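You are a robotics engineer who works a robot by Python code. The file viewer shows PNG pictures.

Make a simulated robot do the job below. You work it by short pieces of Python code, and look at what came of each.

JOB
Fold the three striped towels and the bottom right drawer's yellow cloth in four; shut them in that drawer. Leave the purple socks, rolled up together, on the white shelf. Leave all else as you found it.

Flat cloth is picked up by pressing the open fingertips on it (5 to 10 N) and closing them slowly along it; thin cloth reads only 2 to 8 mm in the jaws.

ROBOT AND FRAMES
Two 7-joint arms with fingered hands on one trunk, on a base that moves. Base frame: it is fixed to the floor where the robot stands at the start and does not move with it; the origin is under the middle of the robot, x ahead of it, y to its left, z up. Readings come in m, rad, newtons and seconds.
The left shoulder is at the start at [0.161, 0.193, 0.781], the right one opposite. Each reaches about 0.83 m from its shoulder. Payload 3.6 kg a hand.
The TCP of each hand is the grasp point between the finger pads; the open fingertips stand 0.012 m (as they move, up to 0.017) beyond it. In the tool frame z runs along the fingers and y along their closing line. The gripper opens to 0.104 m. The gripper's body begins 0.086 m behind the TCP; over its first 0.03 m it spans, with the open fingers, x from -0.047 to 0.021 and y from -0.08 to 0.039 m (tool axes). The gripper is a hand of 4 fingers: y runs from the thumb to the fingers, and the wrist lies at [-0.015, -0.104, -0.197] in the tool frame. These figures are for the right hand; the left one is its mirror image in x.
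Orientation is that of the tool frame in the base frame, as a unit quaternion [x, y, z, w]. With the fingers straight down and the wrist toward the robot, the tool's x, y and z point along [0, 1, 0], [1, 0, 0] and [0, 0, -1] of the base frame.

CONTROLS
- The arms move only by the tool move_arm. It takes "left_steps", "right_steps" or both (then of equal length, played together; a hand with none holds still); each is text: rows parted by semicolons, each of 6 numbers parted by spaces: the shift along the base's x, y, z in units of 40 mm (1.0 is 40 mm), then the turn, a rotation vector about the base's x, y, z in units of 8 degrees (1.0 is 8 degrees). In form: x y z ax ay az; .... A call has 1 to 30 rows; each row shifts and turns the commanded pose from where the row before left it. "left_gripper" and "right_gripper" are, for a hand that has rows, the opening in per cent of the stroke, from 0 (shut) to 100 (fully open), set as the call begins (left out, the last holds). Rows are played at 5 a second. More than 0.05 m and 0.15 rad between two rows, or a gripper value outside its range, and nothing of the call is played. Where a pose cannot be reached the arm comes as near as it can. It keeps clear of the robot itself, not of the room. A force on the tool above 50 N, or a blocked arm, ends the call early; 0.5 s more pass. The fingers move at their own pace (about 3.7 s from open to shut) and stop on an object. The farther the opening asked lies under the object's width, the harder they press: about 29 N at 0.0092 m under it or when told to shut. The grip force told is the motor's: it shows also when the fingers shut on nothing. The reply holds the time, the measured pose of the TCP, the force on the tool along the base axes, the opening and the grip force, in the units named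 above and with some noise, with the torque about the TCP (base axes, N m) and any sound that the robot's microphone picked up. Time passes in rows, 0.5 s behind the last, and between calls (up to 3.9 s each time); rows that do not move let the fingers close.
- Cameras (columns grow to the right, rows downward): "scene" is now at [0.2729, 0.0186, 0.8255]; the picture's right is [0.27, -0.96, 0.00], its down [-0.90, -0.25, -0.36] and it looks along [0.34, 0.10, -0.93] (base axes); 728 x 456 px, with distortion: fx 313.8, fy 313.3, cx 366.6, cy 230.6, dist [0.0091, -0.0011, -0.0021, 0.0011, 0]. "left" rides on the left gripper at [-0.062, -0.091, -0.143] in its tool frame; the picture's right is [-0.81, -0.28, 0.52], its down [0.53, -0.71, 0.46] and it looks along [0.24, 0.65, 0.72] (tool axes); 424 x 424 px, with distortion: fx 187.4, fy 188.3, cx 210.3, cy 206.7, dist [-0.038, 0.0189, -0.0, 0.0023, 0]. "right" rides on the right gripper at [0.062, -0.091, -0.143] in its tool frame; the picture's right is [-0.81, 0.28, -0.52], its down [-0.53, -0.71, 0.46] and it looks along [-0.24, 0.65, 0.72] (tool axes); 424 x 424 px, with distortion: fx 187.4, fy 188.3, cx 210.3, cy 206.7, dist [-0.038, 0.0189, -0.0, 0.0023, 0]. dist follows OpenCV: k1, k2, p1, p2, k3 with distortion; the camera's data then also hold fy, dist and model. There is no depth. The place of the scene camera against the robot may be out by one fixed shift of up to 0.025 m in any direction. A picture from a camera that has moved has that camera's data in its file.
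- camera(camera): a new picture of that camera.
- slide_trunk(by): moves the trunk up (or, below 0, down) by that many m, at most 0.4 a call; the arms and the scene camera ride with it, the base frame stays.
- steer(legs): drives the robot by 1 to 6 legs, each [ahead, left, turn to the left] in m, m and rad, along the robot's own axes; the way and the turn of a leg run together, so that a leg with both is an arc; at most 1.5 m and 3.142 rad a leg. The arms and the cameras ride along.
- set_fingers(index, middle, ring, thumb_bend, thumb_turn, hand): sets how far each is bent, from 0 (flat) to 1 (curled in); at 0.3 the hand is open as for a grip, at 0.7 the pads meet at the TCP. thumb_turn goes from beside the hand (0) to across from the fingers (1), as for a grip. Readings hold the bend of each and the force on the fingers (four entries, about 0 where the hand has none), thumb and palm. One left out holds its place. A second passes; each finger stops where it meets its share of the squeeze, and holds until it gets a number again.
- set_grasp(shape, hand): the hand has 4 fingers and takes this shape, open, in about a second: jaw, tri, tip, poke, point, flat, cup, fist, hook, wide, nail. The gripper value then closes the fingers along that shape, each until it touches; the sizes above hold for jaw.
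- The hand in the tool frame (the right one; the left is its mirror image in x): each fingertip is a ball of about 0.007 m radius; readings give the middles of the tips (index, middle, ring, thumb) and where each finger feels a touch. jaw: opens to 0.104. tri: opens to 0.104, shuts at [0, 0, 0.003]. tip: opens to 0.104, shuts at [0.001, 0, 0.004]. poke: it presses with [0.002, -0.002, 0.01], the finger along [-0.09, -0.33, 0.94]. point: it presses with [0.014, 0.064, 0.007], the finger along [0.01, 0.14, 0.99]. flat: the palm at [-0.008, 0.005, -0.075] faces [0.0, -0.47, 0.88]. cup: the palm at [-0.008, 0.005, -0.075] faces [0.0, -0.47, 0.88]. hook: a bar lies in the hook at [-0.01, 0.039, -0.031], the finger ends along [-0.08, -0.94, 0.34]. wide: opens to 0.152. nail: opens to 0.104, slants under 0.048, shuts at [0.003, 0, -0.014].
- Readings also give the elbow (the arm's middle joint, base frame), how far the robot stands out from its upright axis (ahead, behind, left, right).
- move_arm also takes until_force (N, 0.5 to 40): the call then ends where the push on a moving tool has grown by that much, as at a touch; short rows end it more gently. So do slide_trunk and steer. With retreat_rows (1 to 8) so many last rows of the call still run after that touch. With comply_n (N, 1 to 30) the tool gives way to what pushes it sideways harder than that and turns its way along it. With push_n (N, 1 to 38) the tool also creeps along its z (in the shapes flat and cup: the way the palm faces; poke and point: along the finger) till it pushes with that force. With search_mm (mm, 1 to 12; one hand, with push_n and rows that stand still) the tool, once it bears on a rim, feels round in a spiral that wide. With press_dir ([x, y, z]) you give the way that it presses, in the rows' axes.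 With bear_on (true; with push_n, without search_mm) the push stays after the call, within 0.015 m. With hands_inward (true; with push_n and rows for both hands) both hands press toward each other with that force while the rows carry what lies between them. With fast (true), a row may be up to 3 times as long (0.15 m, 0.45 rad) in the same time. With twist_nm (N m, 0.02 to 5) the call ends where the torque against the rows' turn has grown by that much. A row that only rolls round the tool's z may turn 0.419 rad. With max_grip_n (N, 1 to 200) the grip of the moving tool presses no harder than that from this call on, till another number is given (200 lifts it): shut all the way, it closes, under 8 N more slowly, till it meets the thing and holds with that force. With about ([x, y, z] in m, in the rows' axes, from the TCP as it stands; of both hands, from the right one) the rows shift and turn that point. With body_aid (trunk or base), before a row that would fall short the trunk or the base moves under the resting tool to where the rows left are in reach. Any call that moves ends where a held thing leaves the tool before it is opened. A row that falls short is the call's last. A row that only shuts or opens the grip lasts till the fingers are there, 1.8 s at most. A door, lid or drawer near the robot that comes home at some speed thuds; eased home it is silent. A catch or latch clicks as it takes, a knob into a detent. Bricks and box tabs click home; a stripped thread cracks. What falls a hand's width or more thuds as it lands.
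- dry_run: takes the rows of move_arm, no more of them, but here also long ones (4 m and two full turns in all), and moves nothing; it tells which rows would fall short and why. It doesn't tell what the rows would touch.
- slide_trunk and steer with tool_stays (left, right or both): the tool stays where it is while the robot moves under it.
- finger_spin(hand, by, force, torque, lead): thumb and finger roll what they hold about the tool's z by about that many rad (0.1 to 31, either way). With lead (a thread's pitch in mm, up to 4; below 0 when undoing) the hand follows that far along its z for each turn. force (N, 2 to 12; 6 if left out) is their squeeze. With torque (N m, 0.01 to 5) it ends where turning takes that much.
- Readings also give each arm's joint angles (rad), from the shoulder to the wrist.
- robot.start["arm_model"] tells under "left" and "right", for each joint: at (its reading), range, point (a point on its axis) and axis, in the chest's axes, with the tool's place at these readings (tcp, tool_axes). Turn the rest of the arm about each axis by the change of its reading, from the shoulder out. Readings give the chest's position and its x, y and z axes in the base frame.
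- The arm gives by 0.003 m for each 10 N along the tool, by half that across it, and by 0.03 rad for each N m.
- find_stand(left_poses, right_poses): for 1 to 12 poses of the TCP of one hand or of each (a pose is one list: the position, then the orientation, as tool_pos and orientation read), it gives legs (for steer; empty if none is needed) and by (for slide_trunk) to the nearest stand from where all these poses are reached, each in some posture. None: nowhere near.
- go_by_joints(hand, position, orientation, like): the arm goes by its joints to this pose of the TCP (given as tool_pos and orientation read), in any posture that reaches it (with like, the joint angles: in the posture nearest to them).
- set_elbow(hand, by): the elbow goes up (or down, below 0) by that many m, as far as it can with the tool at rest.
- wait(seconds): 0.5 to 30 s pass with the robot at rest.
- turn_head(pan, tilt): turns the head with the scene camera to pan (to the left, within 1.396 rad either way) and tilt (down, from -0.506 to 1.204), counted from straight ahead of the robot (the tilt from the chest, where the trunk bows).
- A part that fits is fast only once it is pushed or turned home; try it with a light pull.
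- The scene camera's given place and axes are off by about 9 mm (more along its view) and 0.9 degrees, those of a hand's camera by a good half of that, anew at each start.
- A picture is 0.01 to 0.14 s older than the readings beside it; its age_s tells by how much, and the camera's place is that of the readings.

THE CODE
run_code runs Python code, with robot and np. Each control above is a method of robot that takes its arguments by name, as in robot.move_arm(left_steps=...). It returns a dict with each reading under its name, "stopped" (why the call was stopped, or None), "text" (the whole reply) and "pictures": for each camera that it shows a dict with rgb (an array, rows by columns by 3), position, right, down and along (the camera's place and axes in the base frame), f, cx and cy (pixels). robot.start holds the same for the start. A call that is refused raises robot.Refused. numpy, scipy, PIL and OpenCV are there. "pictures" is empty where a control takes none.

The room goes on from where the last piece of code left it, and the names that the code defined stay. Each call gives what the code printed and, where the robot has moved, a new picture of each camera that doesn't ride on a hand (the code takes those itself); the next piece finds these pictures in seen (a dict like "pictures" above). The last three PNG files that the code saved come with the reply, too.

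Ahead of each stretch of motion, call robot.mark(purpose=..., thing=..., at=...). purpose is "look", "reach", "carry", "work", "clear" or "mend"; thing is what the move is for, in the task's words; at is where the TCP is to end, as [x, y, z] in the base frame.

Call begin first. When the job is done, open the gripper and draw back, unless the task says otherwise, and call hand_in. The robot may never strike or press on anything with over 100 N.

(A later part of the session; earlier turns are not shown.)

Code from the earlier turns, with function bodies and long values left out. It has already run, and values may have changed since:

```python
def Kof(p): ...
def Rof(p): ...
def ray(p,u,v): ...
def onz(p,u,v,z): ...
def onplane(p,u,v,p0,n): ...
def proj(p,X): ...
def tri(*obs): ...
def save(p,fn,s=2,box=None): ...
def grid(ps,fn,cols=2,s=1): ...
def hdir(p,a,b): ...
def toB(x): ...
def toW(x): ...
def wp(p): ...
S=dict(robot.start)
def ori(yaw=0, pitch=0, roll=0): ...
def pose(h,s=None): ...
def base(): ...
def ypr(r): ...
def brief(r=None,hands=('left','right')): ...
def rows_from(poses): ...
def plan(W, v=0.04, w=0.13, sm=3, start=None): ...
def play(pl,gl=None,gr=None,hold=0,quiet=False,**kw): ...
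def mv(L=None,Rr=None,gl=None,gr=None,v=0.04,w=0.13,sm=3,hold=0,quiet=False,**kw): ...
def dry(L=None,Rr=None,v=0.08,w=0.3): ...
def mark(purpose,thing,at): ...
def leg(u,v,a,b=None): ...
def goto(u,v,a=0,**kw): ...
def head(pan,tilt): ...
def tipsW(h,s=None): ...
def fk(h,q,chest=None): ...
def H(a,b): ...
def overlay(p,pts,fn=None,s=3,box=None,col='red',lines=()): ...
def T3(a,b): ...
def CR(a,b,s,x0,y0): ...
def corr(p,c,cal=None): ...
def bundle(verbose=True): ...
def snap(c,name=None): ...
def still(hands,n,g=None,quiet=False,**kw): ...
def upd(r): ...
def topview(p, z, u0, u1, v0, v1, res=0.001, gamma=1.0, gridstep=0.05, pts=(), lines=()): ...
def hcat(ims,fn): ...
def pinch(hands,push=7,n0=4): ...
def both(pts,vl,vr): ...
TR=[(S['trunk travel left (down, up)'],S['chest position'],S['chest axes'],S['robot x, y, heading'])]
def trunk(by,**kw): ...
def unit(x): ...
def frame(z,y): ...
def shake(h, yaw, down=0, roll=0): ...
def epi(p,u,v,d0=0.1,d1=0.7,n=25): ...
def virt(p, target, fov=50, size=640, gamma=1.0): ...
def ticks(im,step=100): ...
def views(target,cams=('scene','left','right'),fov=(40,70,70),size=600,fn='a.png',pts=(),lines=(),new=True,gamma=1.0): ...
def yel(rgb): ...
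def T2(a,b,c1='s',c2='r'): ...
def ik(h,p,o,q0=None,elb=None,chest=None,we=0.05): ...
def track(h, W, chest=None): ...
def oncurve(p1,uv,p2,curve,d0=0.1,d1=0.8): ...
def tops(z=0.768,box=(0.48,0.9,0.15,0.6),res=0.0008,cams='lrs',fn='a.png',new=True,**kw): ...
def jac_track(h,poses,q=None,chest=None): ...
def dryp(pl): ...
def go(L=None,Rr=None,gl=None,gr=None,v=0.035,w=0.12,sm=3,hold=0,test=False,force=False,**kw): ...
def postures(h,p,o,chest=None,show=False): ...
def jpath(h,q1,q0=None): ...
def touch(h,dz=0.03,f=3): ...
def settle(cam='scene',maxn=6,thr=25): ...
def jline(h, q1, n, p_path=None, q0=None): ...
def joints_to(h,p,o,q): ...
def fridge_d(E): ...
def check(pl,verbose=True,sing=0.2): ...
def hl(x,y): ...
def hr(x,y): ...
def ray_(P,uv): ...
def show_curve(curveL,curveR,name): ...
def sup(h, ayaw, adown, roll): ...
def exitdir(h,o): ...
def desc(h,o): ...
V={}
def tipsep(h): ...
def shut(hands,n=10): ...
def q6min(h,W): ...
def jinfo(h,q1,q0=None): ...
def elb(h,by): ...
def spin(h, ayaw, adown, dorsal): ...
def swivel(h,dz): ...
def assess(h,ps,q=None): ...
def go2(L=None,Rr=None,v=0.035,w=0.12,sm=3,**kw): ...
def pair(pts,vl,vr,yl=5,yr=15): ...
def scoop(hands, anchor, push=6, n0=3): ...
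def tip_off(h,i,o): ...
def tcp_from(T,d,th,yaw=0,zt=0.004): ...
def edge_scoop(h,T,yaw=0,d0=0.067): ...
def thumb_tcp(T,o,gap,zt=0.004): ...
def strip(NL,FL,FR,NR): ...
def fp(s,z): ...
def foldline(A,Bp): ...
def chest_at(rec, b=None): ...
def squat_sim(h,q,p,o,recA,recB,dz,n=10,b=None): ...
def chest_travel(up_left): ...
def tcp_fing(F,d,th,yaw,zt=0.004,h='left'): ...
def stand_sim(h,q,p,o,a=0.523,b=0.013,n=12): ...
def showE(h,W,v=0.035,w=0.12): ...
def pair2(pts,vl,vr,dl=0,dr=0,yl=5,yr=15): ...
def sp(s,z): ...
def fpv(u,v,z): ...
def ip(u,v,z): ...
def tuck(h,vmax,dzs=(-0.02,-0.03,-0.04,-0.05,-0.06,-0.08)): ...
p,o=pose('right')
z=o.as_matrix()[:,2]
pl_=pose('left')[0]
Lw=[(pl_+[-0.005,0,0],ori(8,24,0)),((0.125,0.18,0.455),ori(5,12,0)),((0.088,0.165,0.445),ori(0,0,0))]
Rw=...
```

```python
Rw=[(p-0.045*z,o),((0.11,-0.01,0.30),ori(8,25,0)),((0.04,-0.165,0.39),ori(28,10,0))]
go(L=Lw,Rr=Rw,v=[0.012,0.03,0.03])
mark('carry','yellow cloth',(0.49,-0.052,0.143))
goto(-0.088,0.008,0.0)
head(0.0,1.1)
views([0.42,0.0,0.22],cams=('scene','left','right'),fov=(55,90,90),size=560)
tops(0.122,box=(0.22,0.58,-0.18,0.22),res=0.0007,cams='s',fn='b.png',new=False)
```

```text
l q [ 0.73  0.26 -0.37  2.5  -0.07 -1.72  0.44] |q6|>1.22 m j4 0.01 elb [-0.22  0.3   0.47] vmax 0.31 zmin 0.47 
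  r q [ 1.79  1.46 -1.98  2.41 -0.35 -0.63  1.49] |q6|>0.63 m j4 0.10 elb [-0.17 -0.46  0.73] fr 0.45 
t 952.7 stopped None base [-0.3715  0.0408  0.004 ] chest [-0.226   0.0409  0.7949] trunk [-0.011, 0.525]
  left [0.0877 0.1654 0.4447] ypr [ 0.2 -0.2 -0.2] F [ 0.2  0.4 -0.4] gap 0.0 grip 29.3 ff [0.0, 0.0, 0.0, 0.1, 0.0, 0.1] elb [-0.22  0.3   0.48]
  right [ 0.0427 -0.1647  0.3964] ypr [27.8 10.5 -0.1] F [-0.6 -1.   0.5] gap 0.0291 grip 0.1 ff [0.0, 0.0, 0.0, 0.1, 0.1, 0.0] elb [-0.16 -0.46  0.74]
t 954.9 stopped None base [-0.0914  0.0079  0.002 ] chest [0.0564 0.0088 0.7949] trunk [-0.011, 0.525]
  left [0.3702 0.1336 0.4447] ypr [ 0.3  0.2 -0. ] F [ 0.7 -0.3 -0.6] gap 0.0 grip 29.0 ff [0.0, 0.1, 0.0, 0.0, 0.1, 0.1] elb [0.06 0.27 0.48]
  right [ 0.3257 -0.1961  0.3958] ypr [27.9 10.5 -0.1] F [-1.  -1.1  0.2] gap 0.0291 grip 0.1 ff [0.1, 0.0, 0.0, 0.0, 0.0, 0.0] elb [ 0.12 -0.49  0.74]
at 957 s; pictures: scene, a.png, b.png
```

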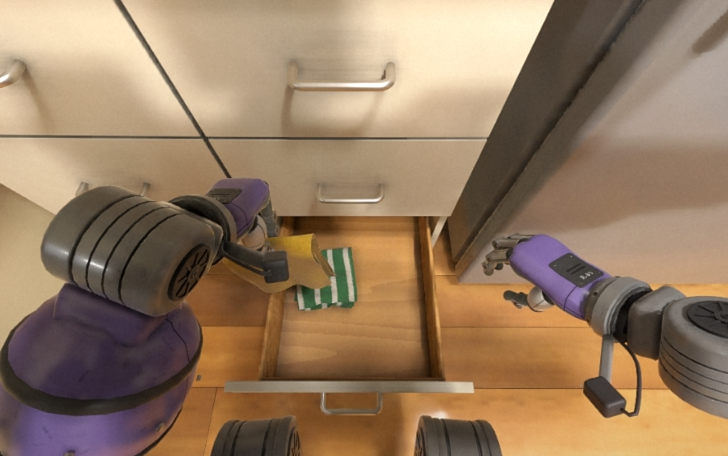

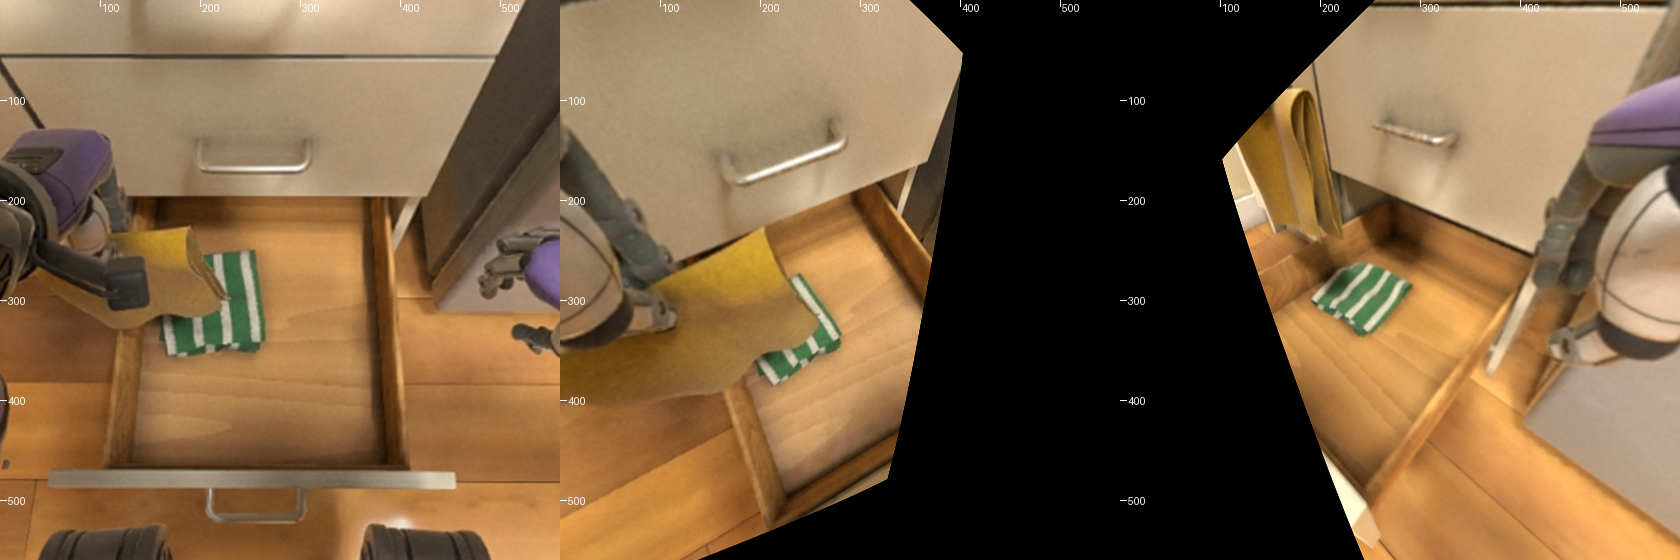

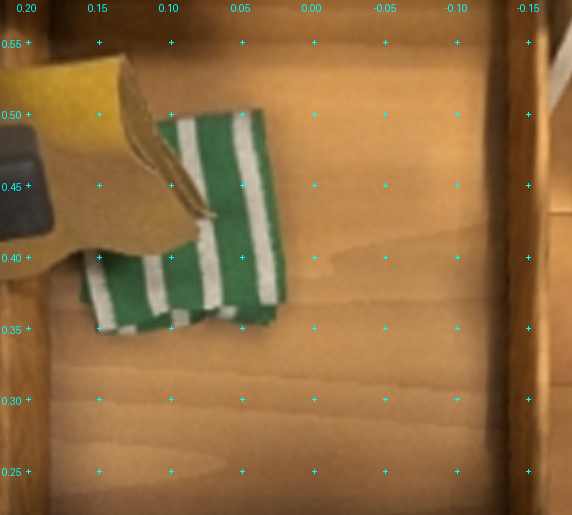

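```python
views([0.37,0.12,0.38],cams=('scene','left','right'),fov=(36,80,36),size=620,gamma=0.8,pts=[pose('left')[0]])
```

```text
at 958 s; pictures: a.png
```

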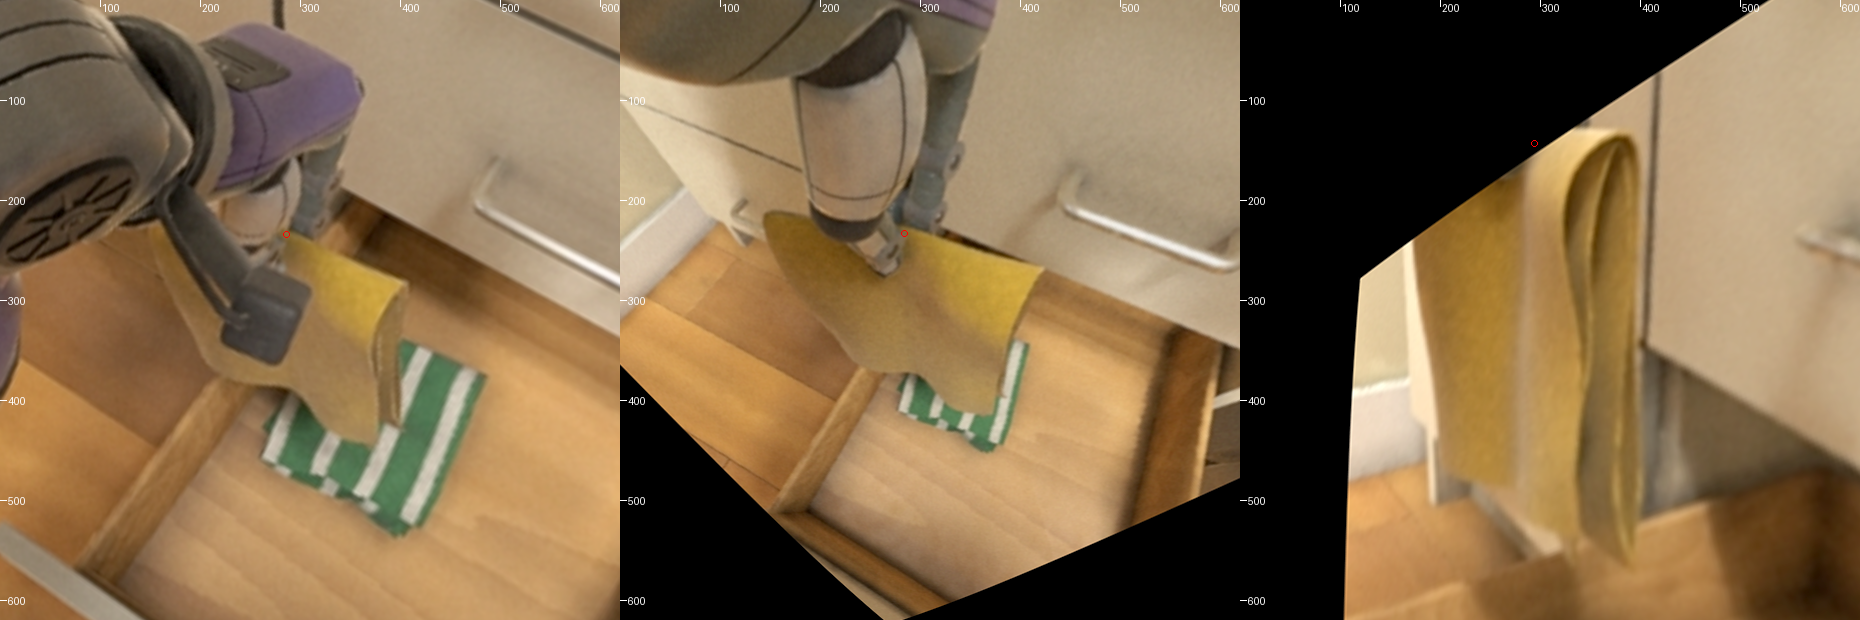

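```python
p=pose('left')[0]
for n_,obs in [('top right',((V['s'],405,283),(V['l'],424,268),(V['r'],383,135))),('bot right outer',((V['s'],375,442),(V['l'],378,412),(V['r'],337,548))),('bot right back',((V['s'],400,427),(V['r'],392,566))),('bot left',((V['s'],215,370),(V['l'],235,362),(V['r'],203,475))),('top left',((V['s'],152,222),(V['l'],146,215)))]:
    X,e=tri(*obs); print(n_,np.round(X-p,3),e)
```

```text
top right [ 0.    -0.063  0.014] [0.0008, 0.0011, 0.0015]
bot right outer [-0.023 -0.076 -0.131] [0.0032, 0.004, 0.002]
bot right back [-0.003 -0.079 -0.146] [0.0003, 0.0003]
bot left [-0.029  0.04  -0.16 ] [0.0015, 0.0025, 0.0013]
top left [-0.034  0.048  0.019] [0.0028, 0.0028]
at 958 s; pictures: none, as the robot has not moved
```

```python
vL=-0.047
Lw=[((0.325,-0.02,0.36),ori(0,0,0)),((0.312,vL,0.29),ori(0,0,0)),((0.328,vL,0.263),ori(0,0,0)),((0.36,vL,0.235),ori(0,-2,0))]
Lw2=[((0.422,vL,0.182),ori(0,-5,0)),((0.468,vL,0.146),ori(0,-10,0)),((0.503,vL,0.146),ori(0,0,0))]
if go(L=Lw+Lw2,test=True):
    go(L=Lw,v=[0.022,0.018,0.01,0.01])
    views([0.36,vL,0.16],cams=('scene','left','right'),fov=(30,80,50),size=600)
```

```text
l q [ 1.26 -0.25 -0.69  0.53 -0.6  -0.61  1.17] |q6|>0.61 m j4 0.02 elb [0.21 0.11 0.52] vmax 0.27 zmin 0.47 
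test True True
  l q [ 0.73 -0.03 -0.79  1.61 -0.55 -1.14  0.89] |q6|>1.14 m j4 0.02 elb [0.06 0.17 0.47] vmax 0.27 zmin 0.47 
t 963.9 stopped None base [-0.0912  0.0076  0.004 ] chest [0.0571 0.0087 0.7947] trunk [-0.011, 0.525]
  left [ 0.3601 -0.0471  0.235 ] ypr [-0.1 -1.9  0. ] F [ 0.   0.3 -0.2] gap 0.0 grip 29.2 ff [0.1, 0.0, 0.1, 0.0, 0.0, 0.1] elb [0.19 0.24 0.49]
at 964 s; pictures: scene, a.png
```

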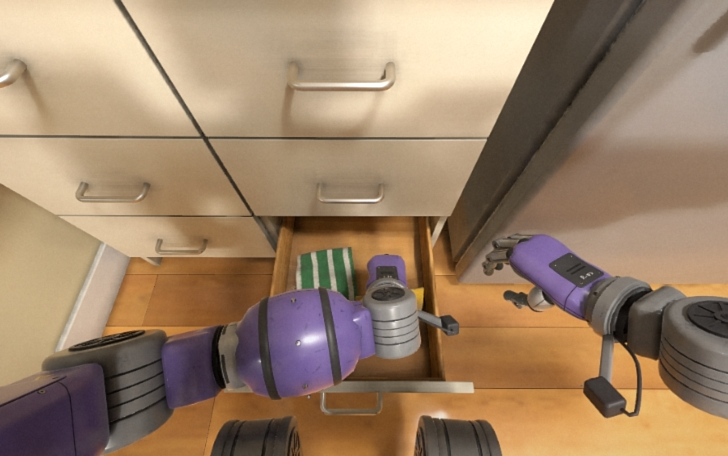

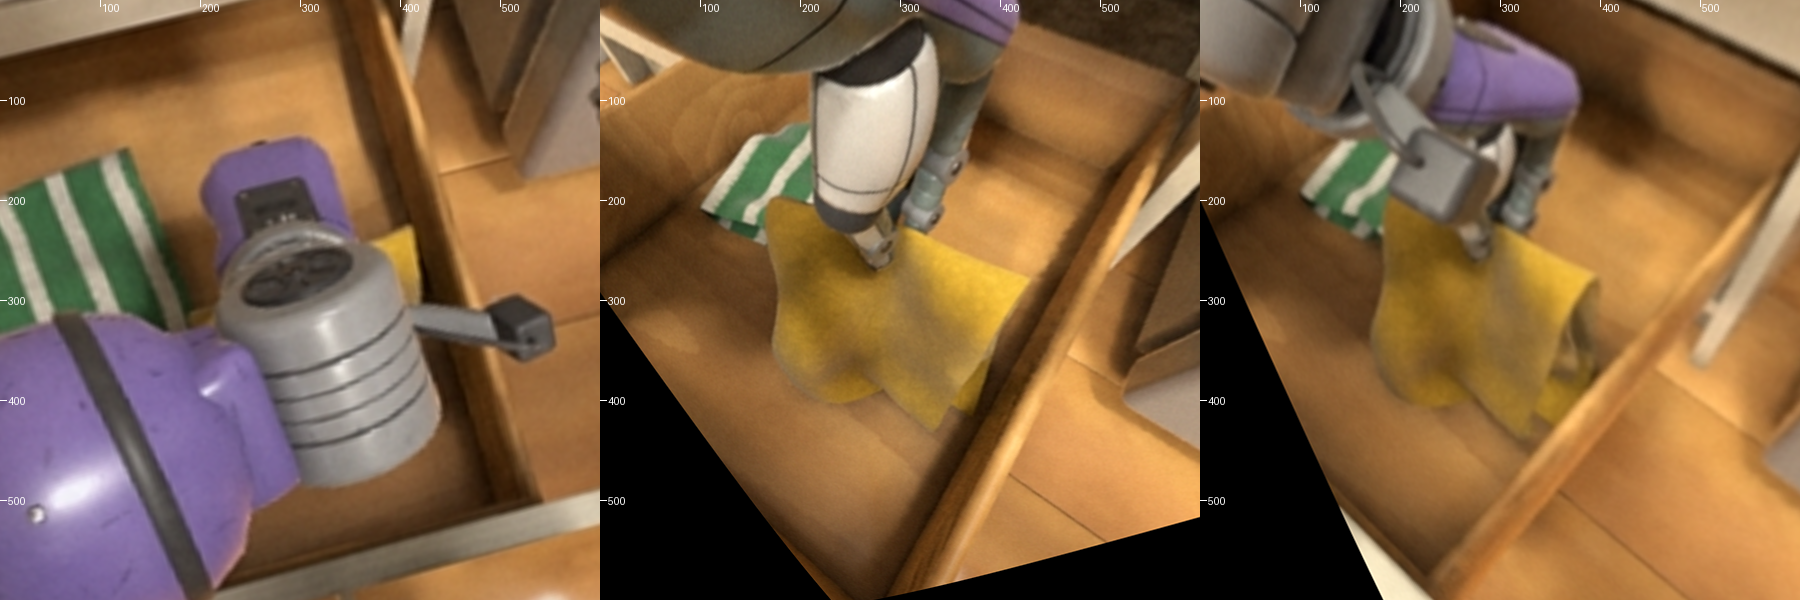

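```python
go(L=[((0.40,vL+0.002,0.232),ori(0,-3,0))],v=0.012)
views([0.35,vL,0.15],cams=('left','right'),fov=(60,36),size=700,gamma=0.8)
```

```text
l q [ 1.27  0.2  -1.36  1.51 -0.11 -1.28  1.39] |q6|>1.28 m j2 0.60 elb [0.21 0.23 0.5 ] vmax 0.24 zmin 0.49 
t 966.3 stopped None base [-0.0912  0.0076  0.004 ] chest [0.0571 0.0087 0.7947] trunk [-0.011, 0.525]
  left [ 0.3994 -0.0453  0.2322] ypr [-0.1 -2.9  0. ] F [ 0.1 -0.  -0.7] gap 0.0 grip 29.5 ff [0.0, 0.0, 0.0, 0.0, 0.1, 0.0] elb [0.2  0.23 0.5 ]
at 966 s; pictures: scene, a.png
```

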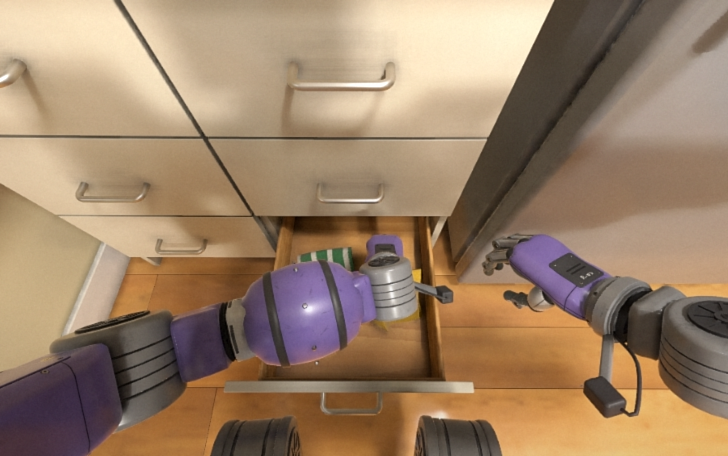

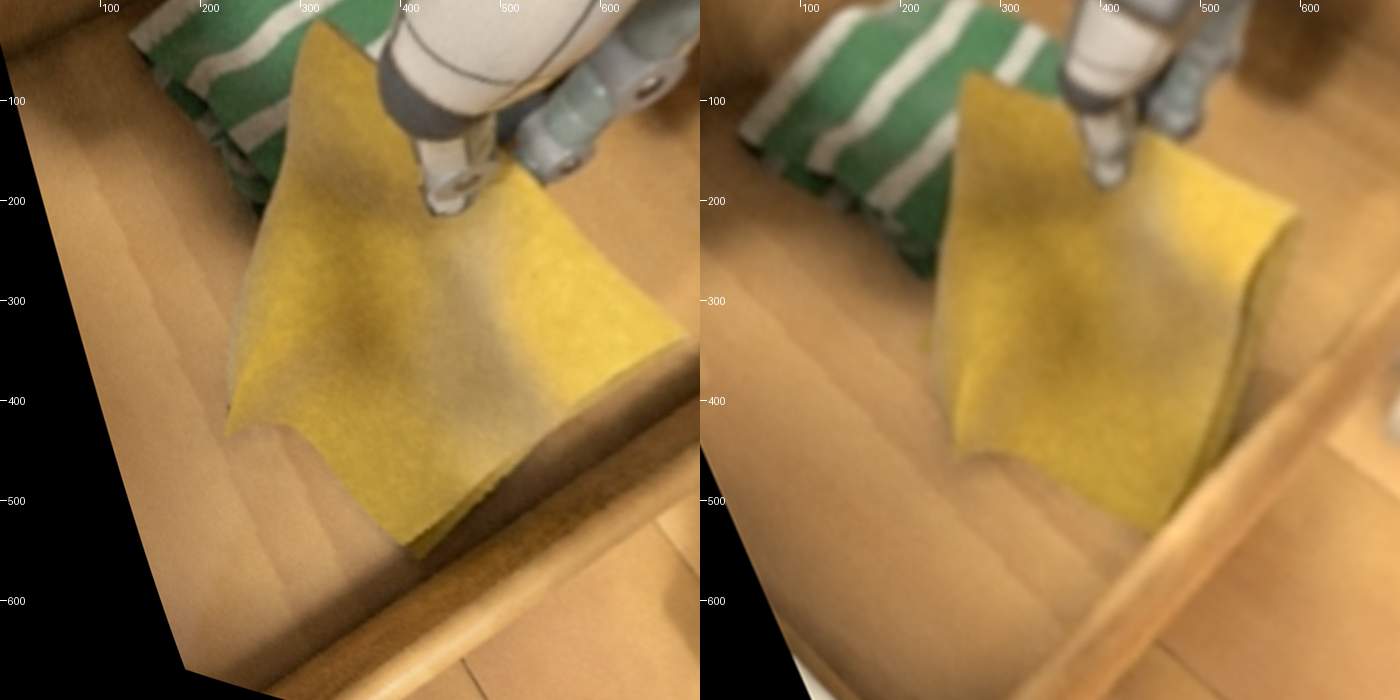

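```python
for n_,a,b in [('bl',(226,437),(257,461)),('br',(420,558),(455,535)),('br top',(395,543),(447,522)),('tl',(320,20),(268,70)),('tr',(690,338),(600,212)),('arch',(280,422),(300,450))]:
    print(n_,tri((V['l'],*a),(V['r'],*b)))
views([0.31,-0.01,0.125],cams=('scene','left','right'),fov=(12,26,16),size=600,gamma=0.7)
```

```text
bl (array([ 0.2928, -0.0514,  0.1446]), [0.0006, 0.0006])
br (array([ 0.3306, -0.1247,  0.124 ]), [0.0038, 0.0038])
br top (array([ 0.3276, -0.1175,  0.1298]), [0.0001, 0.0001])
tl (array([0.3819, 0.0222, 0.2318]), [0.0011, 0.0011])
tr (array([ 0.3987, -0.1097,  0.2474]), [0.0011, 0.0011])
arch (array([ 0.3132, -0.0528,  0.1242]), [0.0008, 0.0008])
at 966 s; pictures: a.png
```

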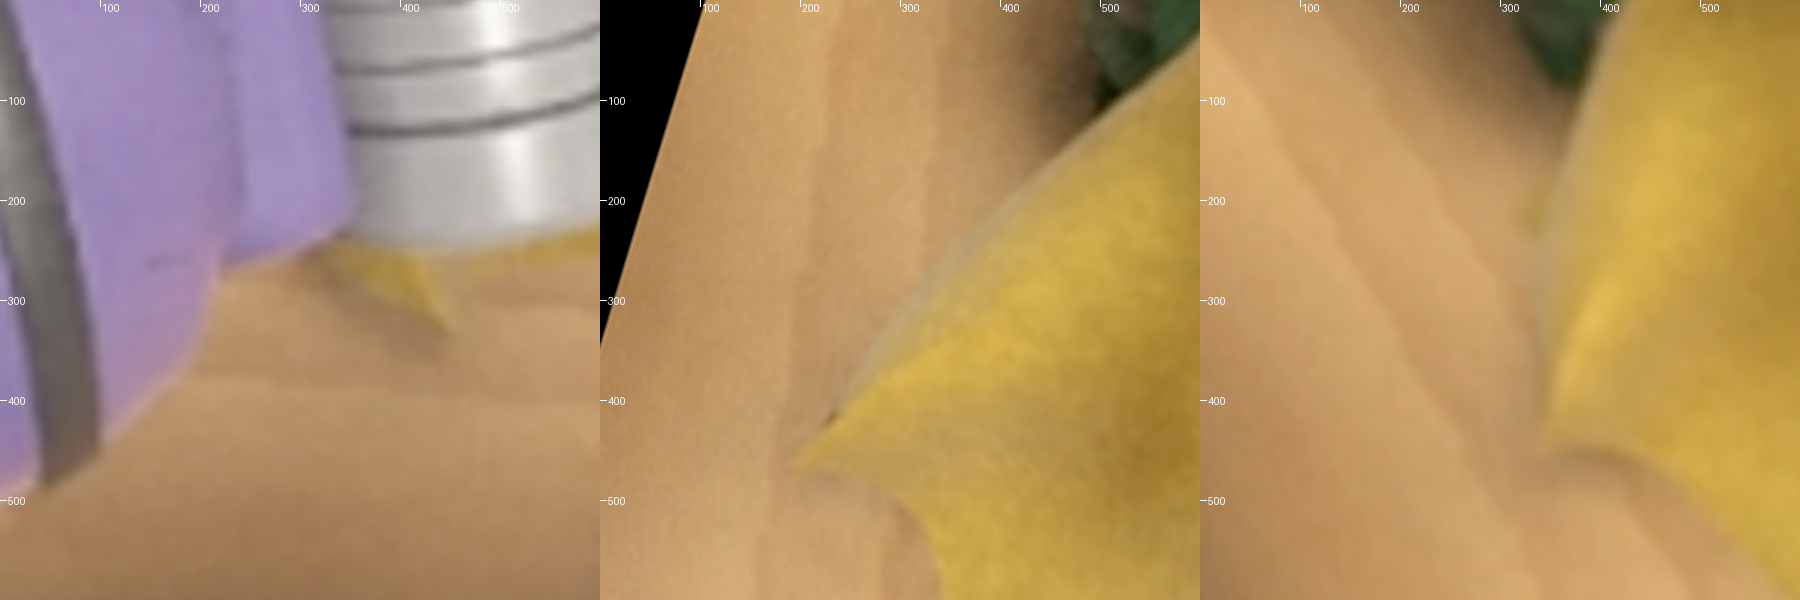

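```python
mark('mend','yellow cloth: free the tucked corner',(0.285,vL,0.295))
go(L=[((0.392,vL,0.275),ori(0,0,0)),((0.36,vL,0.305),ori(0,2,0)),((0.285,vL,0.302),ori(0,6,0))],v=0.014)
settle(maxn=2)
views([0.285,vL,0.2],cams=('left','right'),fov=(66,40),size=640,gamma=0.8)
```

```text
l q [ 1.1   0.27 -1.54  1.95 -0.48 -1.65  1.49] |q6|>1.30 m j6 0.36 elb [0.15 0.26 0.48] vmax 0.26 zmin 0.48 
t 970.0 stopped None base [-0.0912  0.0076  0.004 ] chest [0.0572 0.0087 0.7945] trunk [-0.011, 0.525]
  left [ 0.285  -0.047   0.3021] ypr [-0.1  5.9 -0.2] F [ 0.4  0.  -0.2] gap 0.0 grip 28.7 ff [0.0, 0.0, 0.1, 0.0, 0.0, 0.0] elb [0.21 0.25 0.5 ]
moving px 1
at 972 s; pictures: scene, a.png
```

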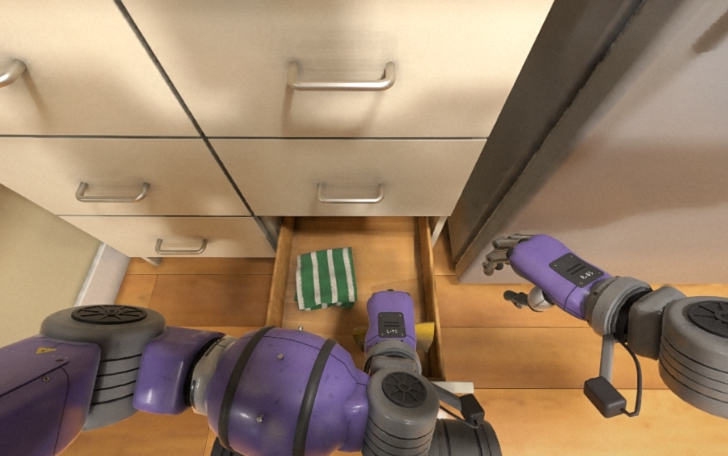

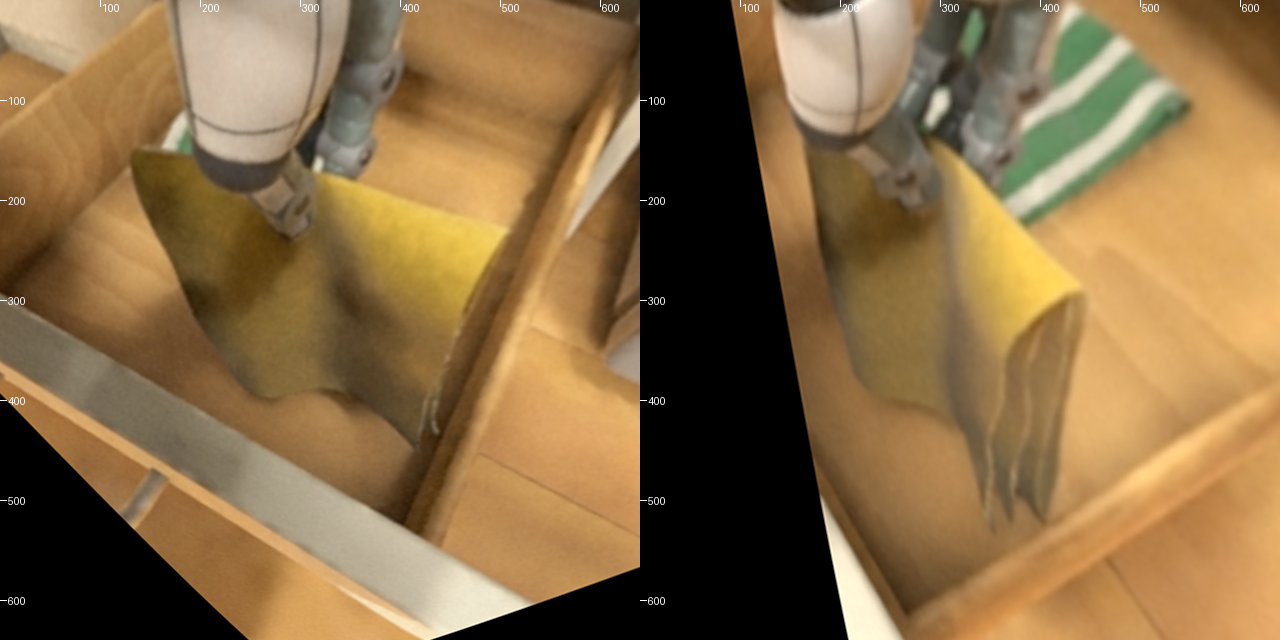

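```python
mark('carry','yellow cloth',(0.468,vL,0.146))
go(L=[((0.285,-0.012,0.288),ori(0,6,0)),((0.335,-0.036,0.266),ori(0,6,0)),((0.385,-0.044,0.242),ori(0,2,0))],v=0.012)
views([0.34,vL,0.16],cams=('left','right'),fov=(60,36),size=700,gamma=0.8)
```

```text
l q [ 1.43  0.23 -1.65  1.59 -0.1  -1.37  1.67] |q6|>1.37 m j6 0.27 elb [0.24 0.25 0.52] vmax 0.28 zmin 0.50 
t 975.2 stopped None base [-0.0912  0.0076  0.004 ] chest [0.0571 0.0087 0.7947] trunk [-0.011, 0.525]
  left [ 0.385  -0.0444  0.242 ] ypr [ 0.   1.9 -0.3] F [ 0.4  0.2 -0.5] gap 0.0 grip 29.2 ff [0.0, 0.0, 0.0, 0.0, 0.0, 0.1] elb [0.24 0.25 0.52]
at 976 s; pictures: scene, a.png
```

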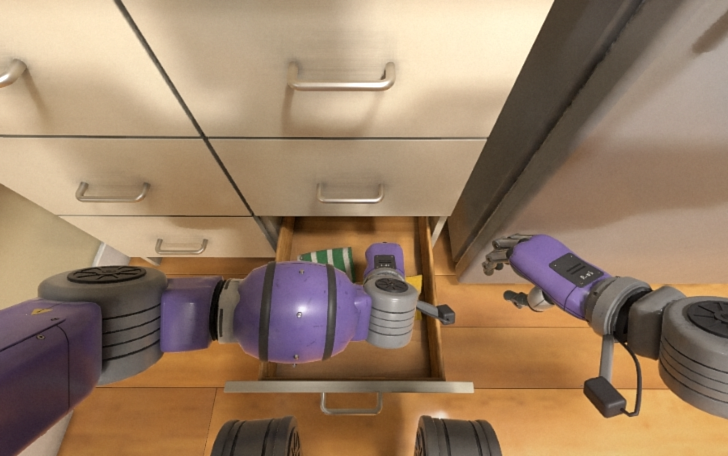

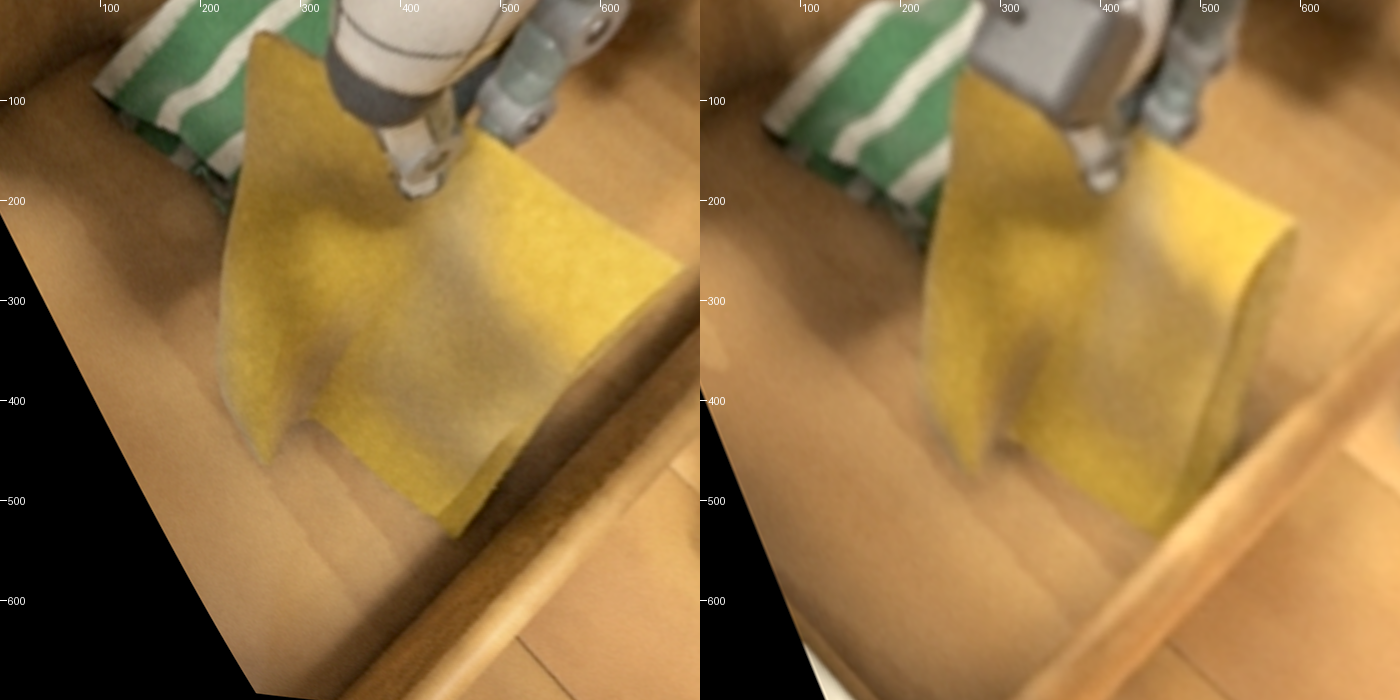

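```python
go(L=[((0.41,-0.046,0.222),ori(0,-3,0)),((0.447,-0.046,0.185),ori(0,-8,0))],v=0.012)
views([0.37,-0.03,0.14],cams=('scene','left','right'),fov=(22,60,32),size=620,gamma=0.8)
```

```text
l q [ 1.51  0.09 -1.59  1.11  0.19 -1.03  1.49] |q6|>1.03 m j2 0.49 elb [0.27 0.2  0.53] vmax 0.24 zmin 0.52 
t 978.3 stopped None base [-0.0912  0.0076  0.004 ] chest [0.0571 0.0087 0.7949] trunk [-0.011, 0.525]
  left [ 0.4466 -0.0455  0.185 ] ypr [-0.1 -7.7  0.3] F [ 0.2  0.3 -0.3] gap 0.0 grip 28.9 ff [0.0, 0.0, 0.1, 0.0, 0.1, 0.0] elb [0.27 0.2  0.54]
at 979 s; pictures: scene, a.png
```

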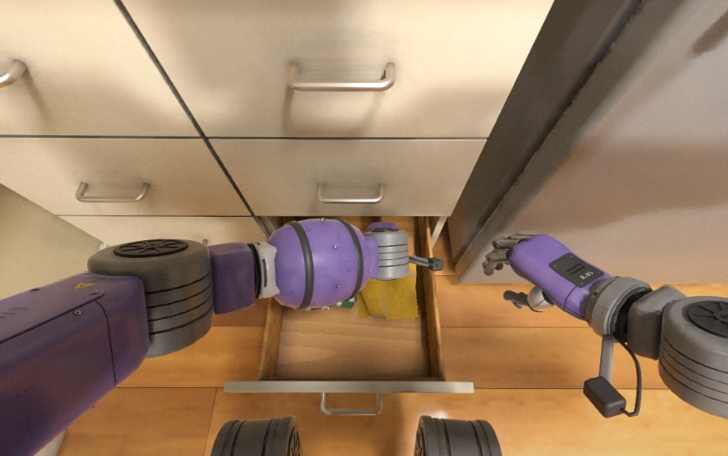

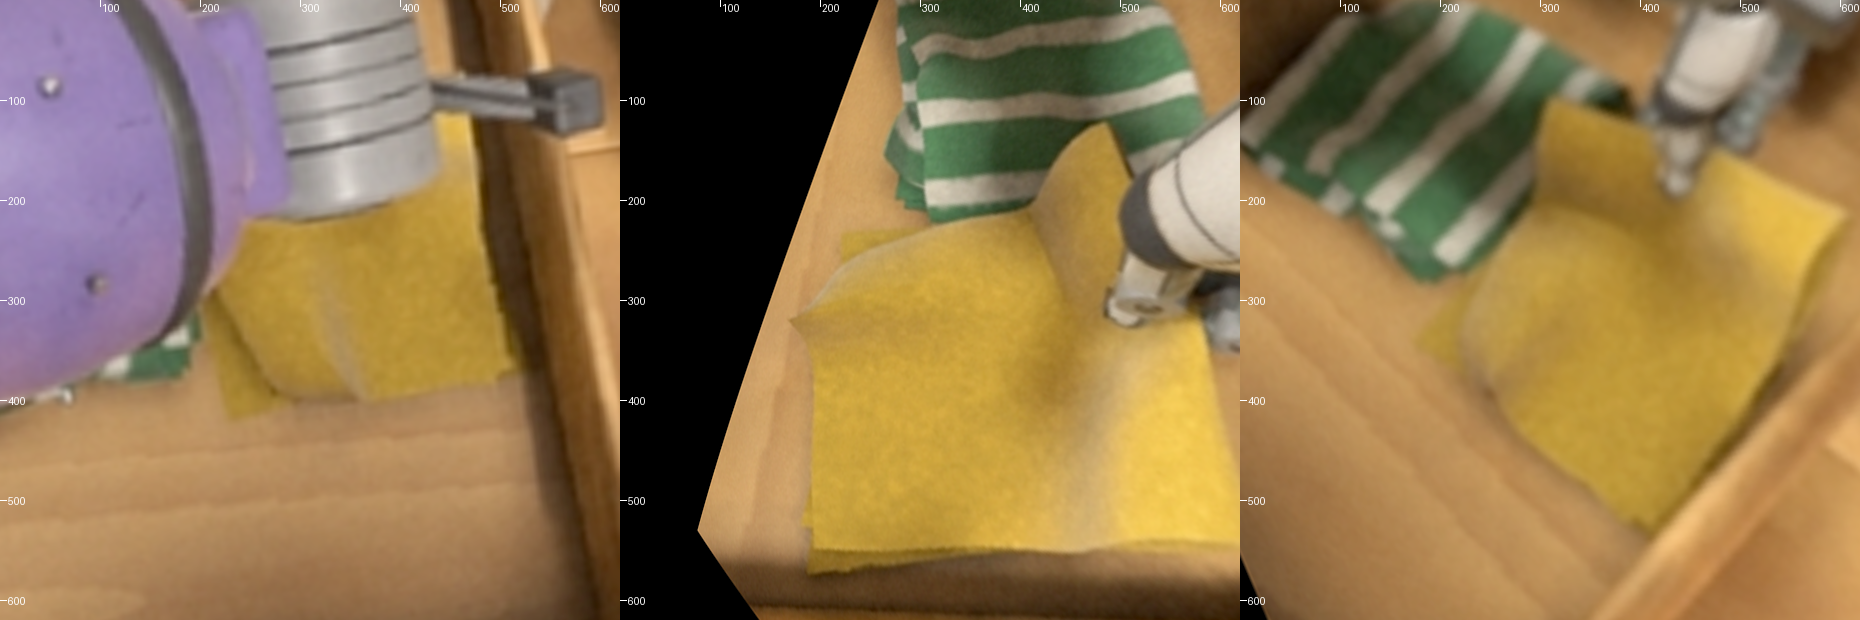

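```python
vL=-0.046
go(L=[((0.475,vL,0.146),ori(0,-10,0))],v=0.012)
mark('clear','yellow cloth',(0.38,vL,0.27))
go(L=[((0.488,vL,0.143),ori(0,-5,0)),((0.503,vL,0.145),ori(0,-1,0))],gl=33,v=0.004,sm=1,hold=2)
views([0.42,-0.04,0.13],cams=('scene','left','right'),fov=(22,60,32),size=620,gamma=0.8)
```

```text
l q [ 1.51 -0.1  -1.6   0.65  0.31 -0.76  1.37] |q6|>0.76 m j2 0.31 elb [0.26 0.14 0.54] vmax 0.20 zmin 0.54 
t 980.3 stopped None base [-0.0912  0.0076  0.004 ] chest [0.0571 0.0087 0.7949] trunk [-0.011, 0.525]
  left [ 0.4748 -0.0457  0.1462] ypr [  0.  -10.3   0.1] F [-0.1  0.3 -0.2] gap 0.0 grip 29.0 ff [0.0, 0.1, 0.0, 0.0, 0.0, 0.0] elb [0.26 0.14 0.54]
  l q [ 1.5  -0.16 -1.63  0.51  0.07 -0.67  1.57] |q6|>0.67 m j2 0.25 elb [0.26 0.12 0.54] vmax 0.14 zmin 0.54 
t 982.4 stopped None base [-0.0912  0.0076  0.004 ] chest [0.0571 0.0087 0.7949] trunk [-0.011, 0.525]
  left [ 0.5031 -0.0461  0.1449] ypr [ 0.  -1.2 -0.2] F [ 0.2  0.2 -0.3] gap 0.0348 grip 0.0 ff [0.0, 0.1, 0.0, 0.0, 0.1, 0.0] elb [0.26 0.12 0.54]
at 982 s; pictures: scene, a.png
```

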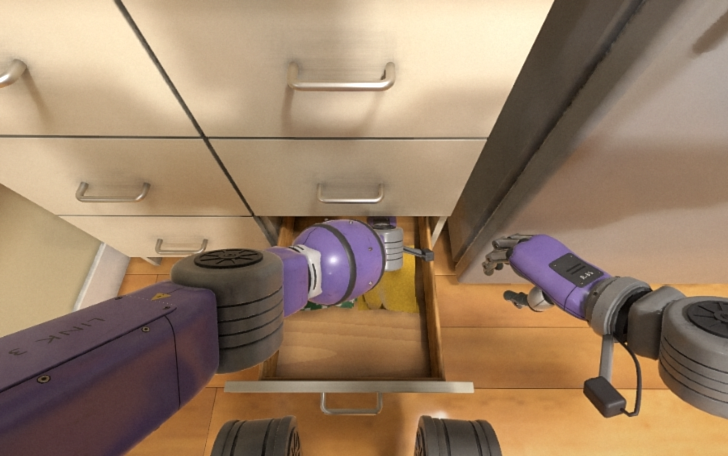

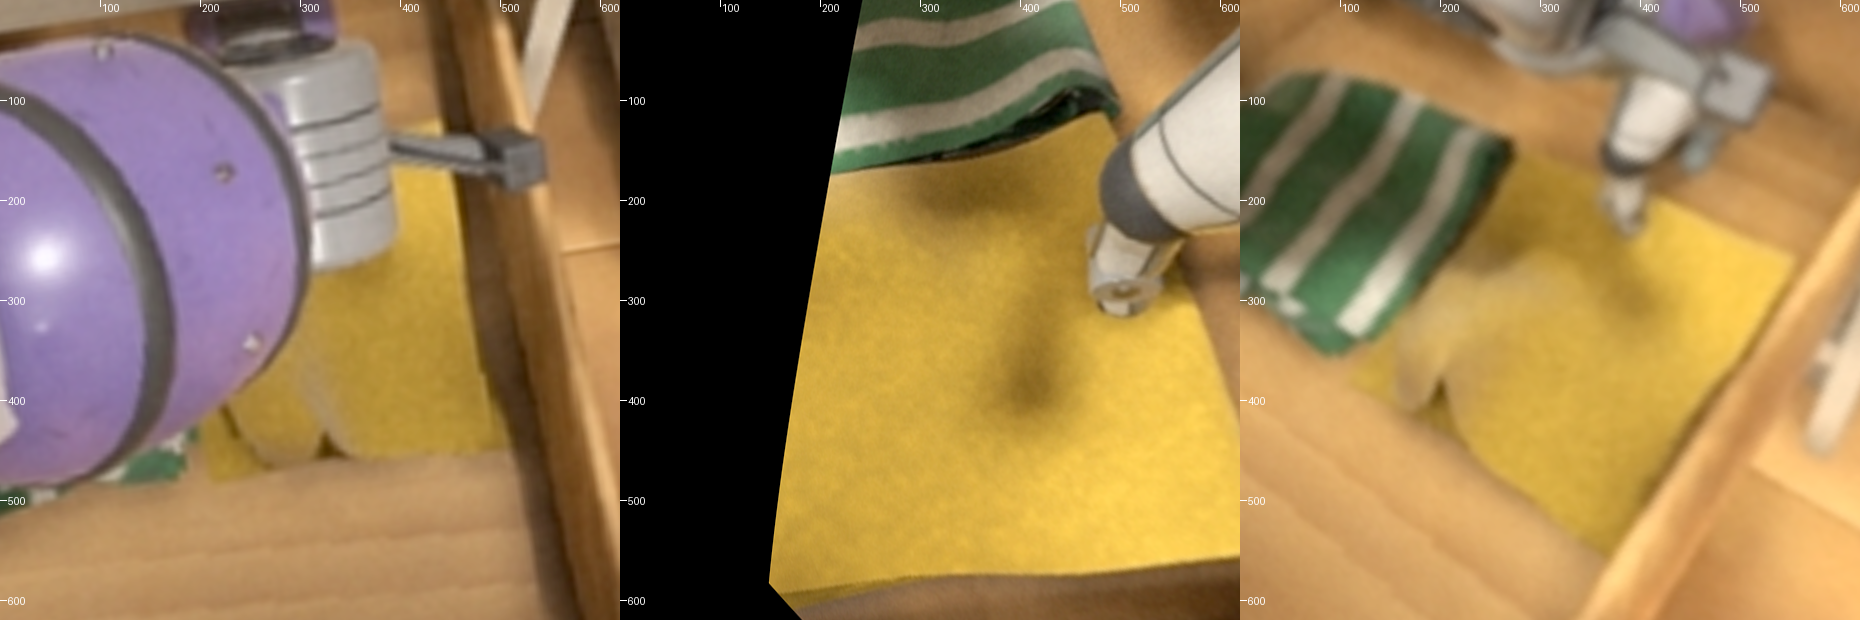

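```python
go(L=[((0.49,vL,0.17),None),((0.43,vL+0.01,0.21),None),((0.385,0.02,0.25),ori(-5,0,0))],v=[0.012,0.022,0.025])
views([0.37,-0.02,0.135],cams=('scene','left','right'),fov=(18,45,24),size=620,gamma=0.8)
tops(0.125,box=(0.28,0.56,-0.15,0.10),res=0.0005,cams='lr',fn='b.png',new=False)
```

```text
l q [ 1.49  0.46 -1.68  1.77 -0.05 -1.26  1.61] |q6|>0.70 m j2 0.27 elb [0.25 0.31 0.55] vmax 0.31 zmin 0.53 
t 985.2 stopped None base [-0.0912  0.0076  0.004 ] chest [0.0571 0.0087 0.7949] trunk [-0.011, 0.525]
  left [0.3849 0.0202 0.2498] ypr [-4.8  0.2 -0. ] F [0.5 0.3 0.1] gap 0.0348 grip 0.1 ff [0.0, 0.0, 0.1, 0.0, 0.0, 0.0] elb [0.25 0.31 0.55]
at 985 s; pictures: scene, a.png, b.png
```

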